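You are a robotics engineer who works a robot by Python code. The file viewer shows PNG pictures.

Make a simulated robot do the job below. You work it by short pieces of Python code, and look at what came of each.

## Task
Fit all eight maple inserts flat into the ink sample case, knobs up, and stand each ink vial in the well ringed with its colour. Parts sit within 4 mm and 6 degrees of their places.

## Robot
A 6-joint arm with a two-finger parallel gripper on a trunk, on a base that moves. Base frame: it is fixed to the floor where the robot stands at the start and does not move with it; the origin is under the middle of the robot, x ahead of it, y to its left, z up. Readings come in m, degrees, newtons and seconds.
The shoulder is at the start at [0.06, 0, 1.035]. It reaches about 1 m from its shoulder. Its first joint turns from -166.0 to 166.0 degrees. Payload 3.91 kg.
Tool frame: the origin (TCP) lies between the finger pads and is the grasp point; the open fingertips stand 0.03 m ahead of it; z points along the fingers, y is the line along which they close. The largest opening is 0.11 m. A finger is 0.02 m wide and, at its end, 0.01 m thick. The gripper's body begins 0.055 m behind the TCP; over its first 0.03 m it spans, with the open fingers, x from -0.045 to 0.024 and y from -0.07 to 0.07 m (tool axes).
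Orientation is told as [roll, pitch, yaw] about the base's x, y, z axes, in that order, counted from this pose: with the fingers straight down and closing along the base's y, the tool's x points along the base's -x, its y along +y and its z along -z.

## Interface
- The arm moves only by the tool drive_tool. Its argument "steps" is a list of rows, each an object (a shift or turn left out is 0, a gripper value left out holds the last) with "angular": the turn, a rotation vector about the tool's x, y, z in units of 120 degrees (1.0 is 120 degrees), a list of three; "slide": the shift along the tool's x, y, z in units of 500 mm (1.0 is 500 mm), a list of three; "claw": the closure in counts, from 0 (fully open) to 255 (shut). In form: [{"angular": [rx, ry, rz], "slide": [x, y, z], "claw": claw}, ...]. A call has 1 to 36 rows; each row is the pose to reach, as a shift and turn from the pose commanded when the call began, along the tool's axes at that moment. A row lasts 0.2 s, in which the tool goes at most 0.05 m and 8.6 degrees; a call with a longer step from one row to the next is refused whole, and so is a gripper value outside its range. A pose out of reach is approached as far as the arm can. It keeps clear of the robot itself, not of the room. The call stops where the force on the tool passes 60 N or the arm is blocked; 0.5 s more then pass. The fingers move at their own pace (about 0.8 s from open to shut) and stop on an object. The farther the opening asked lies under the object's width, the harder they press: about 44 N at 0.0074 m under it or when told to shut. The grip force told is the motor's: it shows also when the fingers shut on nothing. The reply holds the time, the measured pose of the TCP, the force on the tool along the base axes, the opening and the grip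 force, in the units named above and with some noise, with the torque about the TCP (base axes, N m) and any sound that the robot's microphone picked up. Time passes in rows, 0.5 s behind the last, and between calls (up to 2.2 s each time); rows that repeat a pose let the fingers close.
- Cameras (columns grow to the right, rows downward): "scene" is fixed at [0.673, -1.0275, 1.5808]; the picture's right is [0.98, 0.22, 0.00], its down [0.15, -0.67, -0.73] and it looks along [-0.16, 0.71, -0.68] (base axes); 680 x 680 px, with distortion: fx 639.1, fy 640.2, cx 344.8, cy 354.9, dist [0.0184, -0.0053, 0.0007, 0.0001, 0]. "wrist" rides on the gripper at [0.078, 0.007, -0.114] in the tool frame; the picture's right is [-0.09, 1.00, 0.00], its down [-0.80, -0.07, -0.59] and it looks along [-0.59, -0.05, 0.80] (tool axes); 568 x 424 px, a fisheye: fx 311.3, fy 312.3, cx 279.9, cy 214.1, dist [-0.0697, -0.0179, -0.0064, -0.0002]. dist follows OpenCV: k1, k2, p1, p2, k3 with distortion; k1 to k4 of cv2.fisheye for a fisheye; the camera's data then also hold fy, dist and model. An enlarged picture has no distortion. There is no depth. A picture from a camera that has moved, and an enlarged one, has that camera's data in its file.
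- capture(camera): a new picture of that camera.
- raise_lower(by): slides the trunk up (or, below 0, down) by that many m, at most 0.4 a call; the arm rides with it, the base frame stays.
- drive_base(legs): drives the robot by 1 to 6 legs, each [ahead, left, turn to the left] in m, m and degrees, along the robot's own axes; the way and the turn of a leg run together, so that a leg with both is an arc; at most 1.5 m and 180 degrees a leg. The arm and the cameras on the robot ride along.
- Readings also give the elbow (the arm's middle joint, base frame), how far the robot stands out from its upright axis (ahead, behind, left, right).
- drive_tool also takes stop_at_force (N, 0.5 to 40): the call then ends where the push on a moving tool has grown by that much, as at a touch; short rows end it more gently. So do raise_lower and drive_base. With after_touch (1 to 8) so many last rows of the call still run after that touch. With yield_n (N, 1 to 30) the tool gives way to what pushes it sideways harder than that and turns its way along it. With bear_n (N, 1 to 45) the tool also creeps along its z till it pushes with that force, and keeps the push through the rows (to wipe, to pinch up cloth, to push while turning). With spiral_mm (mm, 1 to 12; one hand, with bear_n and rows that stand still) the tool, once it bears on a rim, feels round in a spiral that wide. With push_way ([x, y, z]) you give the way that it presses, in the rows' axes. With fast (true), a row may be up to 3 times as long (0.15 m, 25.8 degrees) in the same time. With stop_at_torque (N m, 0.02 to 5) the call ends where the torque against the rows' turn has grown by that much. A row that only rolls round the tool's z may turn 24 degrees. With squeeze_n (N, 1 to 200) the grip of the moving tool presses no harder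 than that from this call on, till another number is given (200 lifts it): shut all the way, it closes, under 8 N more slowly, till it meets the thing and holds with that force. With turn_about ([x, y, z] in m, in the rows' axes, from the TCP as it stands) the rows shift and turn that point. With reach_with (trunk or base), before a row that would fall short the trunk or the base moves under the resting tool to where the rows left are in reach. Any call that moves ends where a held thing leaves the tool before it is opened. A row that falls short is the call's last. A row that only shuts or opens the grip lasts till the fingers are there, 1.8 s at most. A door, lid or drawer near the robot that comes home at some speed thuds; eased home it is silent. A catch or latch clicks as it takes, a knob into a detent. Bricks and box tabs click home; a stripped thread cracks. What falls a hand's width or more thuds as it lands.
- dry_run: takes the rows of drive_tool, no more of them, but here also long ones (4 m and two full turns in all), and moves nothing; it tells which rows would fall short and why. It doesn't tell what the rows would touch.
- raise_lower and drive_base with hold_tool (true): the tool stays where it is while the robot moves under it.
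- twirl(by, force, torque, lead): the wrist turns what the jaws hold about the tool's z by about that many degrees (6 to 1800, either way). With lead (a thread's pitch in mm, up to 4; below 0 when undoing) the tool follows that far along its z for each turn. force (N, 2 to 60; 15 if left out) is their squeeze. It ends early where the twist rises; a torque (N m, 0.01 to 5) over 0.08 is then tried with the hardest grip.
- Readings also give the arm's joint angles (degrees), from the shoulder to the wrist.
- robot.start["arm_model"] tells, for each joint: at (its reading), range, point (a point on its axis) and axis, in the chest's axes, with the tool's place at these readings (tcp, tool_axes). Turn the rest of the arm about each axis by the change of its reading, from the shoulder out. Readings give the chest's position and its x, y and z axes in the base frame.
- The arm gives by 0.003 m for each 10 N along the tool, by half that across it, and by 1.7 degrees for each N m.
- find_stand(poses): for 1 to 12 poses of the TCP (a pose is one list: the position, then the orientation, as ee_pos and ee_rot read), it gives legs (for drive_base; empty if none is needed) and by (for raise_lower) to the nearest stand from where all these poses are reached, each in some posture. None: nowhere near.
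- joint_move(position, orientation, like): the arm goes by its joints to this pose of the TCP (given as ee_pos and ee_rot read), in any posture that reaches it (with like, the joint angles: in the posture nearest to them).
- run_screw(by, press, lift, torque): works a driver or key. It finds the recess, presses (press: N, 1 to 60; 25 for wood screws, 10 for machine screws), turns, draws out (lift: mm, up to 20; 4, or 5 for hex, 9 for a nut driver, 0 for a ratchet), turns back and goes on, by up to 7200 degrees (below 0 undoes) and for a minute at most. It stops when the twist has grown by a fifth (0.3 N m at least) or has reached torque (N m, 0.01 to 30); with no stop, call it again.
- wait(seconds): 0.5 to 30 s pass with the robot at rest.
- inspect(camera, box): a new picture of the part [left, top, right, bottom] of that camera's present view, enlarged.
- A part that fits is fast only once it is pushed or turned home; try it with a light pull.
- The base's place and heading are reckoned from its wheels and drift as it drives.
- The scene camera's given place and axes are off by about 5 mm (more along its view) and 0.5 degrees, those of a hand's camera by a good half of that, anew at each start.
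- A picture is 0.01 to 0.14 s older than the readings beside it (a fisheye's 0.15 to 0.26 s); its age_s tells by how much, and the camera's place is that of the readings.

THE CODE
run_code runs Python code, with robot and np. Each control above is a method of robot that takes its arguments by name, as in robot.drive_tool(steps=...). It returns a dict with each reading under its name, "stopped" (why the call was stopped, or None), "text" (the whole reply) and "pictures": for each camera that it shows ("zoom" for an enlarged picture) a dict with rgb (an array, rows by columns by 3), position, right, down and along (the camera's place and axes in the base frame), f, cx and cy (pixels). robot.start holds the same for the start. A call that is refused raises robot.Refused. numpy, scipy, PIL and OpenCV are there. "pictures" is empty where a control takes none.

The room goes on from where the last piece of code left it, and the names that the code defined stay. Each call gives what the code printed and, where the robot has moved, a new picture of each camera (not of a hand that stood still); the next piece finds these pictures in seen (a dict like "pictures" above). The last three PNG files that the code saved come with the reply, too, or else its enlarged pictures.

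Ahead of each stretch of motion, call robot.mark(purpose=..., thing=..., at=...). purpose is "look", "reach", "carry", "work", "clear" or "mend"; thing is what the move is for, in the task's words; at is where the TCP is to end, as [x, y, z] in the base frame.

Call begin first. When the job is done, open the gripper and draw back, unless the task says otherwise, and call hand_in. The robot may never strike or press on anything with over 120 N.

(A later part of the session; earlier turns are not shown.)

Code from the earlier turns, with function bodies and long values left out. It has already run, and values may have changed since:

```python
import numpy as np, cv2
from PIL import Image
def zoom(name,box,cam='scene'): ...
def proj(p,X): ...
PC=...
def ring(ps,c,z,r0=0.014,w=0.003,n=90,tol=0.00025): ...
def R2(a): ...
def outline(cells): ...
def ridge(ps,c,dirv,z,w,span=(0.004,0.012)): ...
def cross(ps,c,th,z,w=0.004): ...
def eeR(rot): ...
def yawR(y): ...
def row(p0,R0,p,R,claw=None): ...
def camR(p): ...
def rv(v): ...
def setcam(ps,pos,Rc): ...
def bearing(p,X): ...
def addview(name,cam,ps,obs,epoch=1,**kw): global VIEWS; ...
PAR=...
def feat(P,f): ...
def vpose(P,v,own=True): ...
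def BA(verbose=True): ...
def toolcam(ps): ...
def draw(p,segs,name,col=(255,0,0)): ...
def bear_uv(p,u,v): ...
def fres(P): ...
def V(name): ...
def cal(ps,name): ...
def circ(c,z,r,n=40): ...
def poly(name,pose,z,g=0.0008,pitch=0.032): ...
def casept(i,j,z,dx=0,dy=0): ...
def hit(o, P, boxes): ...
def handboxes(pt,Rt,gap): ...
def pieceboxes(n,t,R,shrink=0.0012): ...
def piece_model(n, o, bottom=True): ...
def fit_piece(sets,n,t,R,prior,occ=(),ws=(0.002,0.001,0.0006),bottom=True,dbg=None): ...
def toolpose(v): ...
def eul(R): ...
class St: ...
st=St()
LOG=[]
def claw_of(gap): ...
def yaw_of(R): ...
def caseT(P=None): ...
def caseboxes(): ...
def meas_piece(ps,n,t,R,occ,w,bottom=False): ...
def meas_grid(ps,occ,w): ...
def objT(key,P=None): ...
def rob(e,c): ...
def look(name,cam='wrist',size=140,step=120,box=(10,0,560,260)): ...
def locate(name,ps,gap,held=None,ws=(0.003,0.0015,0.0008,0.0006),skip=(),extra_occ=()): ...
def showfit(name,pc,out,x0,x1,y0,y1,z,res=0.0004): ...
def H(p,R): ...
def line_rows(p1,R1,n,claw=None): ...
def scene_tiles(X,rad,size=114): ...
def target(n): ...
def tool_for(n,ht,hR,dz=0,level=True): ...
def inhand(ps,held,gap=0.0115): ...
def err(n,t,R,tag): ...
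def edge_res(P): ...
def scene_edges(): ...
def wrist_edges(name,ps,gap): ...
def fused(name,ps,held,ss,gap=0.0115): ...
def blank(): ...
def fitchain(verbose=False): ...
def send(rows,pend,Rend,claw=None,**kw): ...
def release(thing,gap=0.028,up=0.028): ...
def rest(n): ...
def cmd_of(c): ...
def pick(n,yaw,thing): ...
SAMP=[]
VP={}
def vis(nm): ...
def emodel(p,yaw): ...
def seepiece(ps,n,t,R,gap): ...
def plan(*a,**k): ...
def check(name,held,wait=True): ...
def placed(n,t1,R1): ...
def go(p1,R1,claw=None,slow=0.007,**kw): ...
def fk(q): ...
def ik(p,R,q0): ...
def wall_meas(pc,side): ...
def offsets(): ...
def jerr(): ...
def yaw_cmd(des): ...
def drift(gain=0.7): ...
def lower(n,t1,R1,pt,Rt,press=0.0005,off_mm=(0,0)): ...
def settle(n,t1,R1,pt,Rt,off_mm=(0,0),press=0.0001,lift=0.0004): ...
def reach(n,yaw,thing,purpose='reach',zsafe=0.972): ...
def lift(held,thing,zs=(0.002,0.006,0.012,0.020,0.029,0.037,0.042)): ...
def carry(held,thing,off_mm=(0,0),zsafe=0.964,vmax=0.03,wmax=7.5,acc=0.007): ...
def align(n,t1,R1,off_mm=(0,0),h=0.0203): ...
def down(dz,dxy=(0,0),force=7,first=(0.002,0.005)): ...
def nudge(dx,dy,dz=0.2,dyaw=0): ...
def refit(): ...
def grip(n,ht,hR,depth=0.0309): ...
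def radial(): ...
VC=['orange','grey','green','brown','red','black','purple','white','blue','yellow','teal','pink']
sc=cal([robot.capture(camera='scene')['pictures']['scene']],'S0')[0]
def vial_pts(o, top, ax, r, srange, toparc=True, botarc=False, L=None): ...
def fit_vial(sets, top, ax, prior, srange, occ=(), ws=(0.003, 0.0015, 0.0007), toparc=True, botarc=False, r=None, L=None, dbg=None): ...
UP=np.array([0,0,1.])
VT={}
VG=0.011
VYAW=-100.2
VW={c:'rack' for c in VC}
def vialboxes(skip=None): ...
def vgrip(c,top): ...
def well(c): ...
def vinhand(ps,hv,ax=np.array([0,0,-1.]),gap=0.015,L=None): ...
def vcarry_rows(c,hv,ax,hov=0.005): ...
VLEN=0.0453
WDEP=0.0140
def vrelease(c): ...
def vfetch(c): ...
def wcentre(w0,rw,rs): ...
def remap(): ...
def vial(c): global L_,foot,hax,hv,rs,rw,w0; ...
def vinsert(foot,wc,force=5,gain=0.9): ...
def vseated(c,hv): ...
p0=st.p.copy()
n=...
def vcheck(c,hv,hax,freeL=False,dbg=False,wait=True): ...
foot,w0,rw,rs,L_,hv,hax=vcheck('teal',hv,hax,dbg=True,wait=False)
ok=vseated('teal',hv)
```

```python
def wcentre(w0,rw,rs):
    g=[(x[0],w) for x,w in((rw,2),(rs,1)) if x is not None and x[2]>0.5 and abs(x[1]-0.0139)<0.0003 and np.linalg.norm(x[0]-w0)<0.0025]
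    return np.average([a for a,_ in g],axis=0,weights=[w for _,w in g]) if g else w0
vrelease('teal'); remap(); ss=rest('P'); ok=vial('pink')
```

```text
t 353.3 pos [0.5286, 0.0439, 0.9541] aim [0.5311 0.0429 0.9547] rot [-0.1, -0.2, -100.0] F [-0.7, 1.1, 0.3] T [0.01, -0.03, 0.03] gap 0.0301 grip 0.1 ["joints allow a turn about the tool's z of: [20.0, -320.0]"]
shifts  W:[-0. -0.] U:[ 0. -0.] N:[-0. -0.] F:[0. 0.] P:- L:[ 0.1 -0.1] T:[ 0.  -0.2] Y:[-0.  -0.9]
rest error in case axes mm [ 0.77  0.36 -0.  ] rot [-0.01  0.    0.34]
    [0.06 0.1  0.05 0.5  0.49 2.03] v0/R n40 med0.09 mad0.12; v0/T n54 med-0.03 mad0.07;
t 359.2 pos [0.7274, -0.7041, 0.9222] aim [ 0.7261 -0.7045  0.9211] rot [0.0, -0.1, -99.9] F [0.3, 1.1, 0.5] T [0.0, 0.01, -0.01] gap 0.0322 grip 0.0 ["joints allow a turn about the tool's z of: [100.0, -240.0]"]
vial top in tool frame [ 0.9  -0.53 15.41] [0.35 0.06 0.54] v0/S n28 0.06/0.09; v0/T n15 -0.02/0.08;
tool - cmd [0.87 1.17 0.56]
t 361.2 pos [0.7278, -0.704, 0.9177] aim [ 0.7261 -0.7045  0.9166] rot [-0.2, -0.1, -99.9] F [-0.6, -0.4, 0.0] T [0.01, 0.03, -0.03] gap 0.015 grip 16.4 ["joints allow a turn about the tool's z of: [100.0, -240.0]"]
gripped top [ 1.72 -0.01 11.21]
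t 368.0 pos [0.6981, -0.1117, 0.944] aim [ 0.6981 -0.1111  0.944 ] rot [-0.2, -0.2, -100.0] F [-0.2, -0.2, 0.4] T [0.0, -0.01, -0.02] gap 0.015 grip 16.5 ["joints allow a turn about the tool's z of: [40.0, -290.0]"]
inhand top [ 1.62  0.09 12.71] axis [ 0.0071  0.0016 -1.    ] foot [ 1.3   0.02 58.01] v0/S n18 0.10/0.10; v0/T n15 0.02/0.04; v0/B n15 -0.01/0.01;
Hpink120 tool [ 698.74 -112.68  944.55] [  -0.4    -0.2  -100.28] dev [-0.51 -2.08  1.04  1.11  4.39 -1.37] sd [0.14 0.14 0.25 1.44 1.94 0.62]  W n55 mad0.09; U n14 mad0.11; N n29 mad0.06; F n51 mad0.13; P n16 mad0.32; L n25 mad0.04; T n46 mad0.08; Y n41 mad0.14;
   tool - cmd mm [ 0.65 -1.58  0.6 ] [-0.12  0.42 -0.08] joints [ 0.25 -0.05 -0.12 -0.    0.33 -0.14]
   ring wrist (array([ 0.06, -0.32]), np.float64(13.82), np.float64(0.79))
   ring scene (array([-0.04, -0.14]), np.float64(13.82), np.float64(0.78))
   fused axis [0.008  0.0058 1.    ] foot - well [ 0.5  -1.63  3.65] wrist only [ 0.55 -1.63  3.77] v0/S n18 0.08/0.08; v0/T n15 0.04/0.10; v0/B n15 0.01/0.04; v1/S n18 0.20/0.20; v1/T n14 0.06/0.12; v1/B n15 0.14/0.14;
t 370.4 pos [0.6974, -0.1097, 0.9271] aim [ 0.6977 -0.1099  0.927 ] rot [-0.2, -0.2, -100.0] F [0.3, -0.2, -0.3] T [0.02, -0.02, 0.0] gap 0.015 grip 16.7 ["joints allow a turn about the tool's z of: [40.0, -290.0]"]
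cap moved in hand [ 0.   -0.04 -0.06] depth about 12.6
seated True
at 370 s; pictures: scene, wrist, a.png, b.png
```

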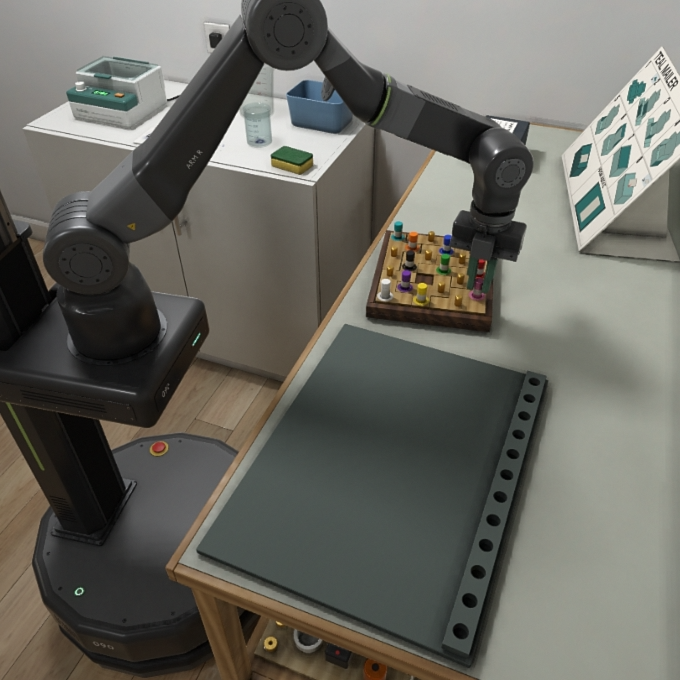

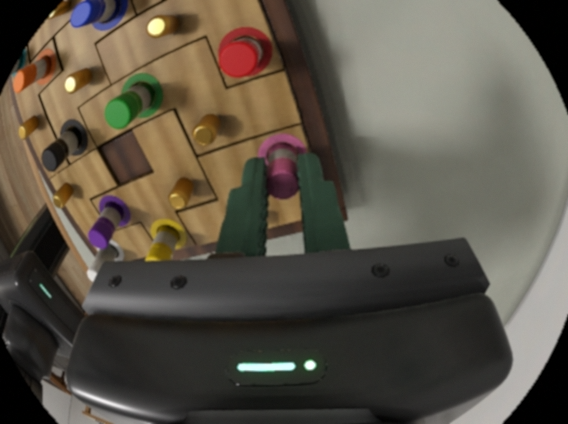

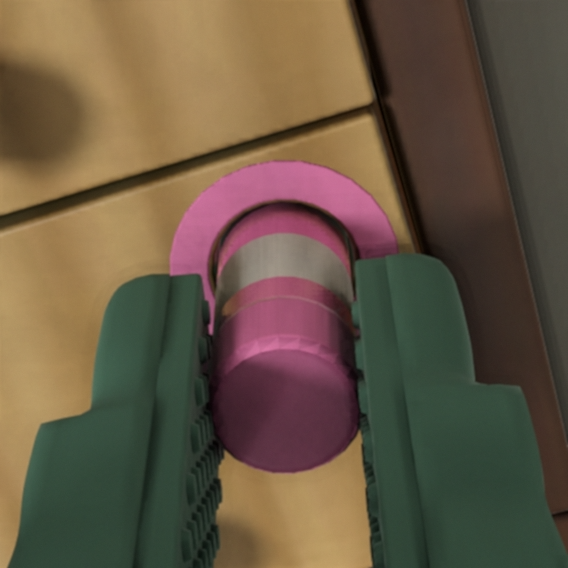

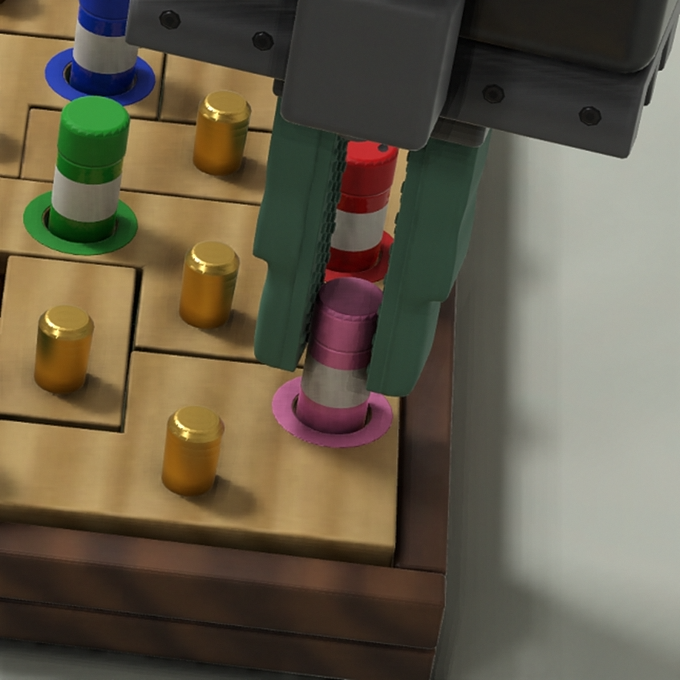

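```python
c=claw_of(0.030); p1=np.array([0.62,-0.10,1.10])
robot.mark(purpose='clear',thing='pink ink vial and the finished case',at=list(map(float,p1)))
rows=[row(st.p,st.R,st.p,st.R,c)]; p0=st.p.copy(); n=9
for k in range(1,n+1):
    u=k/n; u=u*u*(3-2*u); p=(1-u)**2*p0+2*u*(1-u)*(p0+[0,0,0.14])+u*u*p1
    rows.append(row(st.p,st.R,p,st.R,c*(1-np.clip((p[2]-p0[2]-0.06)/0.08,0,1))))
print(robot.dry_run(steps=rows)['text'])
r=send(rows,p1,st.R.copy(),0); VW['pink']='in'; VT['pink']=well('pink')+[0,0,VLEN-WDEP]
robot.wait(seconds=1.0); remap()
for n in PC: t,R=objT(('in',n)); err(n,t,R,n)
ss=scene_tiles(casept(3,3.5,0.895),0.125)
for c in VC:
    w=well(c); t,a,r_,_,sd,info=fit_vial([ss],w+[0,0,VLEN-WDEP],UP,[.002,.0007,.003,.001,.03,1e-4,1e-5,1e-5],np.linspace(0.003,0.024,10),ws=(0.0025,0.0012,0.0006),r=0.00808)
    print(c,'cap - well mm',((t-w)*1e3).round(1),'lean deg %.1f'%np.degrees(np.arccos(a[2])),info)
zoom('a',[358,205,508,340])
Image.fromarray(robot.inspect(camera='wrist',box=[170,0,410,200])['pictures']['zoom']['rgb']).save('b.png')
```

```text
every row is in reach
t 373.2 pos [0.621, -0.0968, 1.1014] aim [ 0.62 -0.1   1.1 ] rot [-0.1, -0.3, -99.9] F [-0.1, 0.3, 0.1] T [-0.02, 0.01, 0.0] gap 0.11 grip 0.1 ["joints allow a turn about the tool's z of: [40.0, -300.0]"]
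shifts  W:[0. 0.] U:[-0.  0.] N:[0. 0.] F:[-0.  0.] P:- L:[0. 0.] T:[0.  0.1] Y:[-0.   0.1]
W error in case axes mm [ 1.11  0.45 -0.  ] rot [0.   0.   0.29]
U error in case axes mm [ 1.78  1.14 -0.  ] rot [0.   0.   0.04]
N error in case axes mm [ 0.87  0.98 -0.  ] rot [0.   0.   0.23]
F error in case axes mm [ 0.77  1.62 -0.  ] rot [0.   0.   0.77]
P error in case axes mm [ 0.77  0.36 -0.  ] rot [0.   0.   0.34]
L error in case axes mm [ 0.29  0.56 -0.  ] rot [ 0.    0.   -0.03]
T error in case axes mm [-0.11  0.5  -0.  ] rot [0.   0.   0.32]
Y error in case axes mm [ 0.16 -0.46 -0.  ] rot [0.   0.   0.69]
orange cap - well mm [ 0.3  0.  31.7] lean deg 0.4 v0/S n20 0.02/0.05; v0/T n15 0.00/0.02;
grey cap - well mm [ 0.  -0.  31.9] lean deg 0.4 v0/S n20 -0.01/0.08; v0/T n15 0.00/0.03;
green cap - well mm [ 0.4  0.  31.8] lean deg 0.1 v0/S n20 -0.00/0.08; v0/T n15 -0.02/0.06;
brown cap - well mm [ 0.5  0.  32.2] lean deg 0.0 v0/S n20 0.02/0.06; v0/T n15 -0.01/0.02;
red cap - well mm [ 0.6  0.1 31.9] lean deg 0.0 v0/S n20 0.02/0.05; v0/T n15 0.04/0.14;
black cap - well mm [ 0.1  0.  31.6] lean deg 0.0 v0/S n20 0.04/0.11; v0/T n15 0.01/0.05;
purple cap - well mm [ 0.6  0.  31.8] lean deg 0.1 v0/S n20 0.01/0.14; v0/T n15 0.01/0.06;
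white cap - well mm [-0.3  0.1 32.1] lean deg 0.3 v0/S n20 0.04/0.07; v0/T n15 0.01/0.04;
blue cap - well mm [ 0.5  0.  32. ] lean deg 0.1 v0/S n20 -0.00/0.08; v0/T n15 -0.02/0.03;
yellow cap - well mm [-0.4  0.  31.8] lean deg 0.2 v0/S n20 0.00/0.07; v0/T n15 -0.00/0.03;
teal cap - well mm [-0.1  0.  31.5] lean deg 0.3 v0/S n20 0.03/0.12; v0/T n15 -0.00/0.04;
pink cap - well mm [-0.7  0.  32.3] lean deg 0.2 v0/S n20 -0.00/0.04; v0/T n15 -0.00/0.05;
a (680, 680, 3) {'position': array([ 0.673 , -1.0275,  1.5808]), 'right': array([0.9764, 0.2162, 0.    ]), 'down': array([ 0.1479, -0.668 , -0.7294]), 'along': array([-0.1577,  0.7121, -0.6841]), 'f': 2901.7, 'cx': -60.1, 'cy': 713.3, 'age_s': 0.08}
at 374 s; pictures: scene, wrist, a.png, b.png
```

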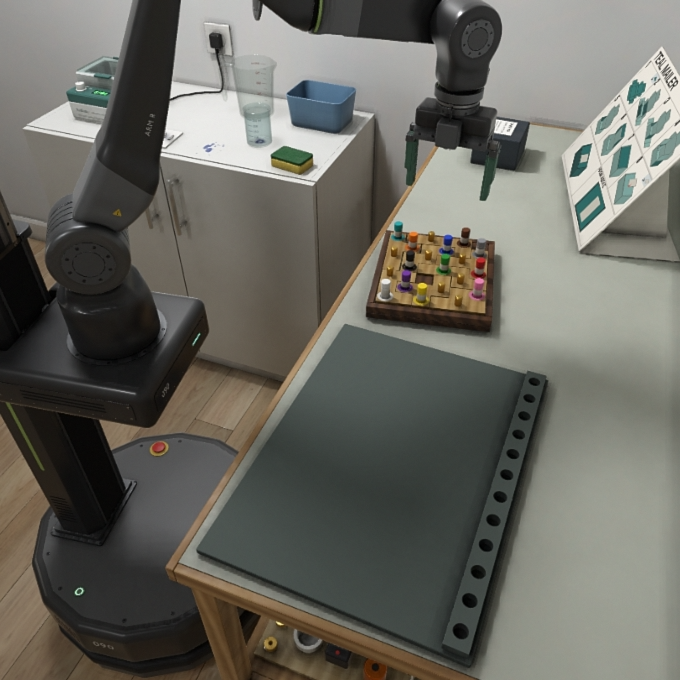

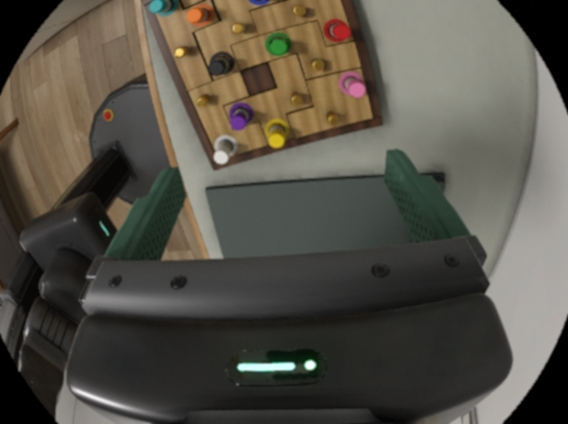

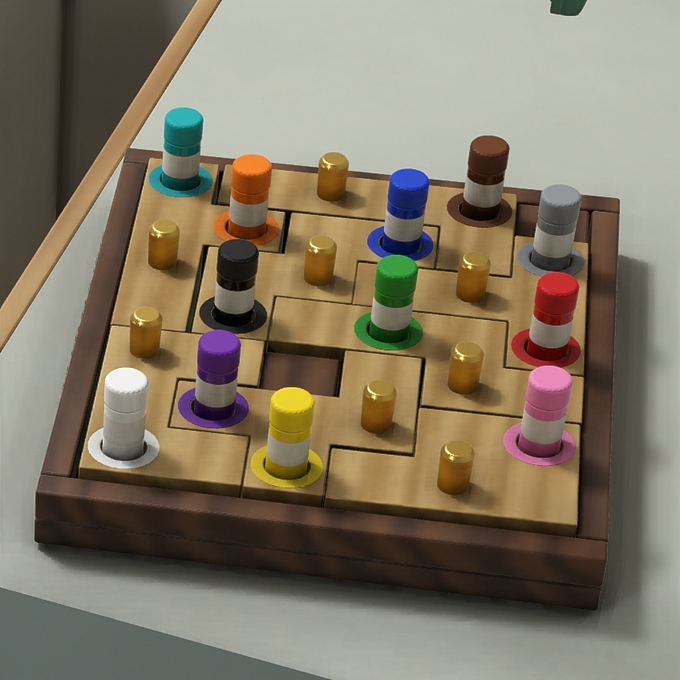

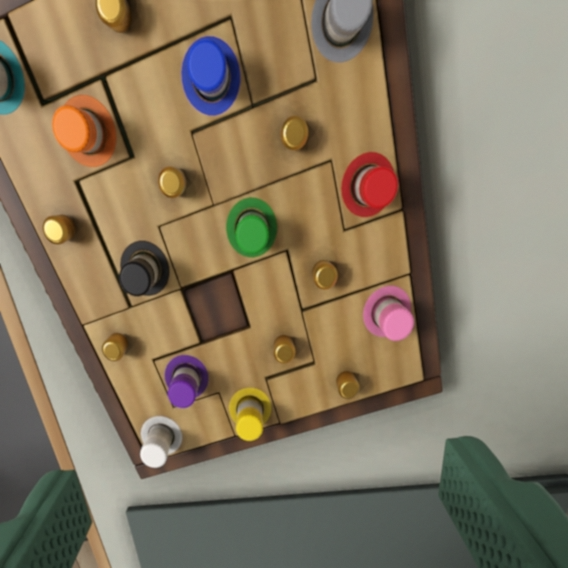

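Request:
hand_in()

```text
Handed in.
```

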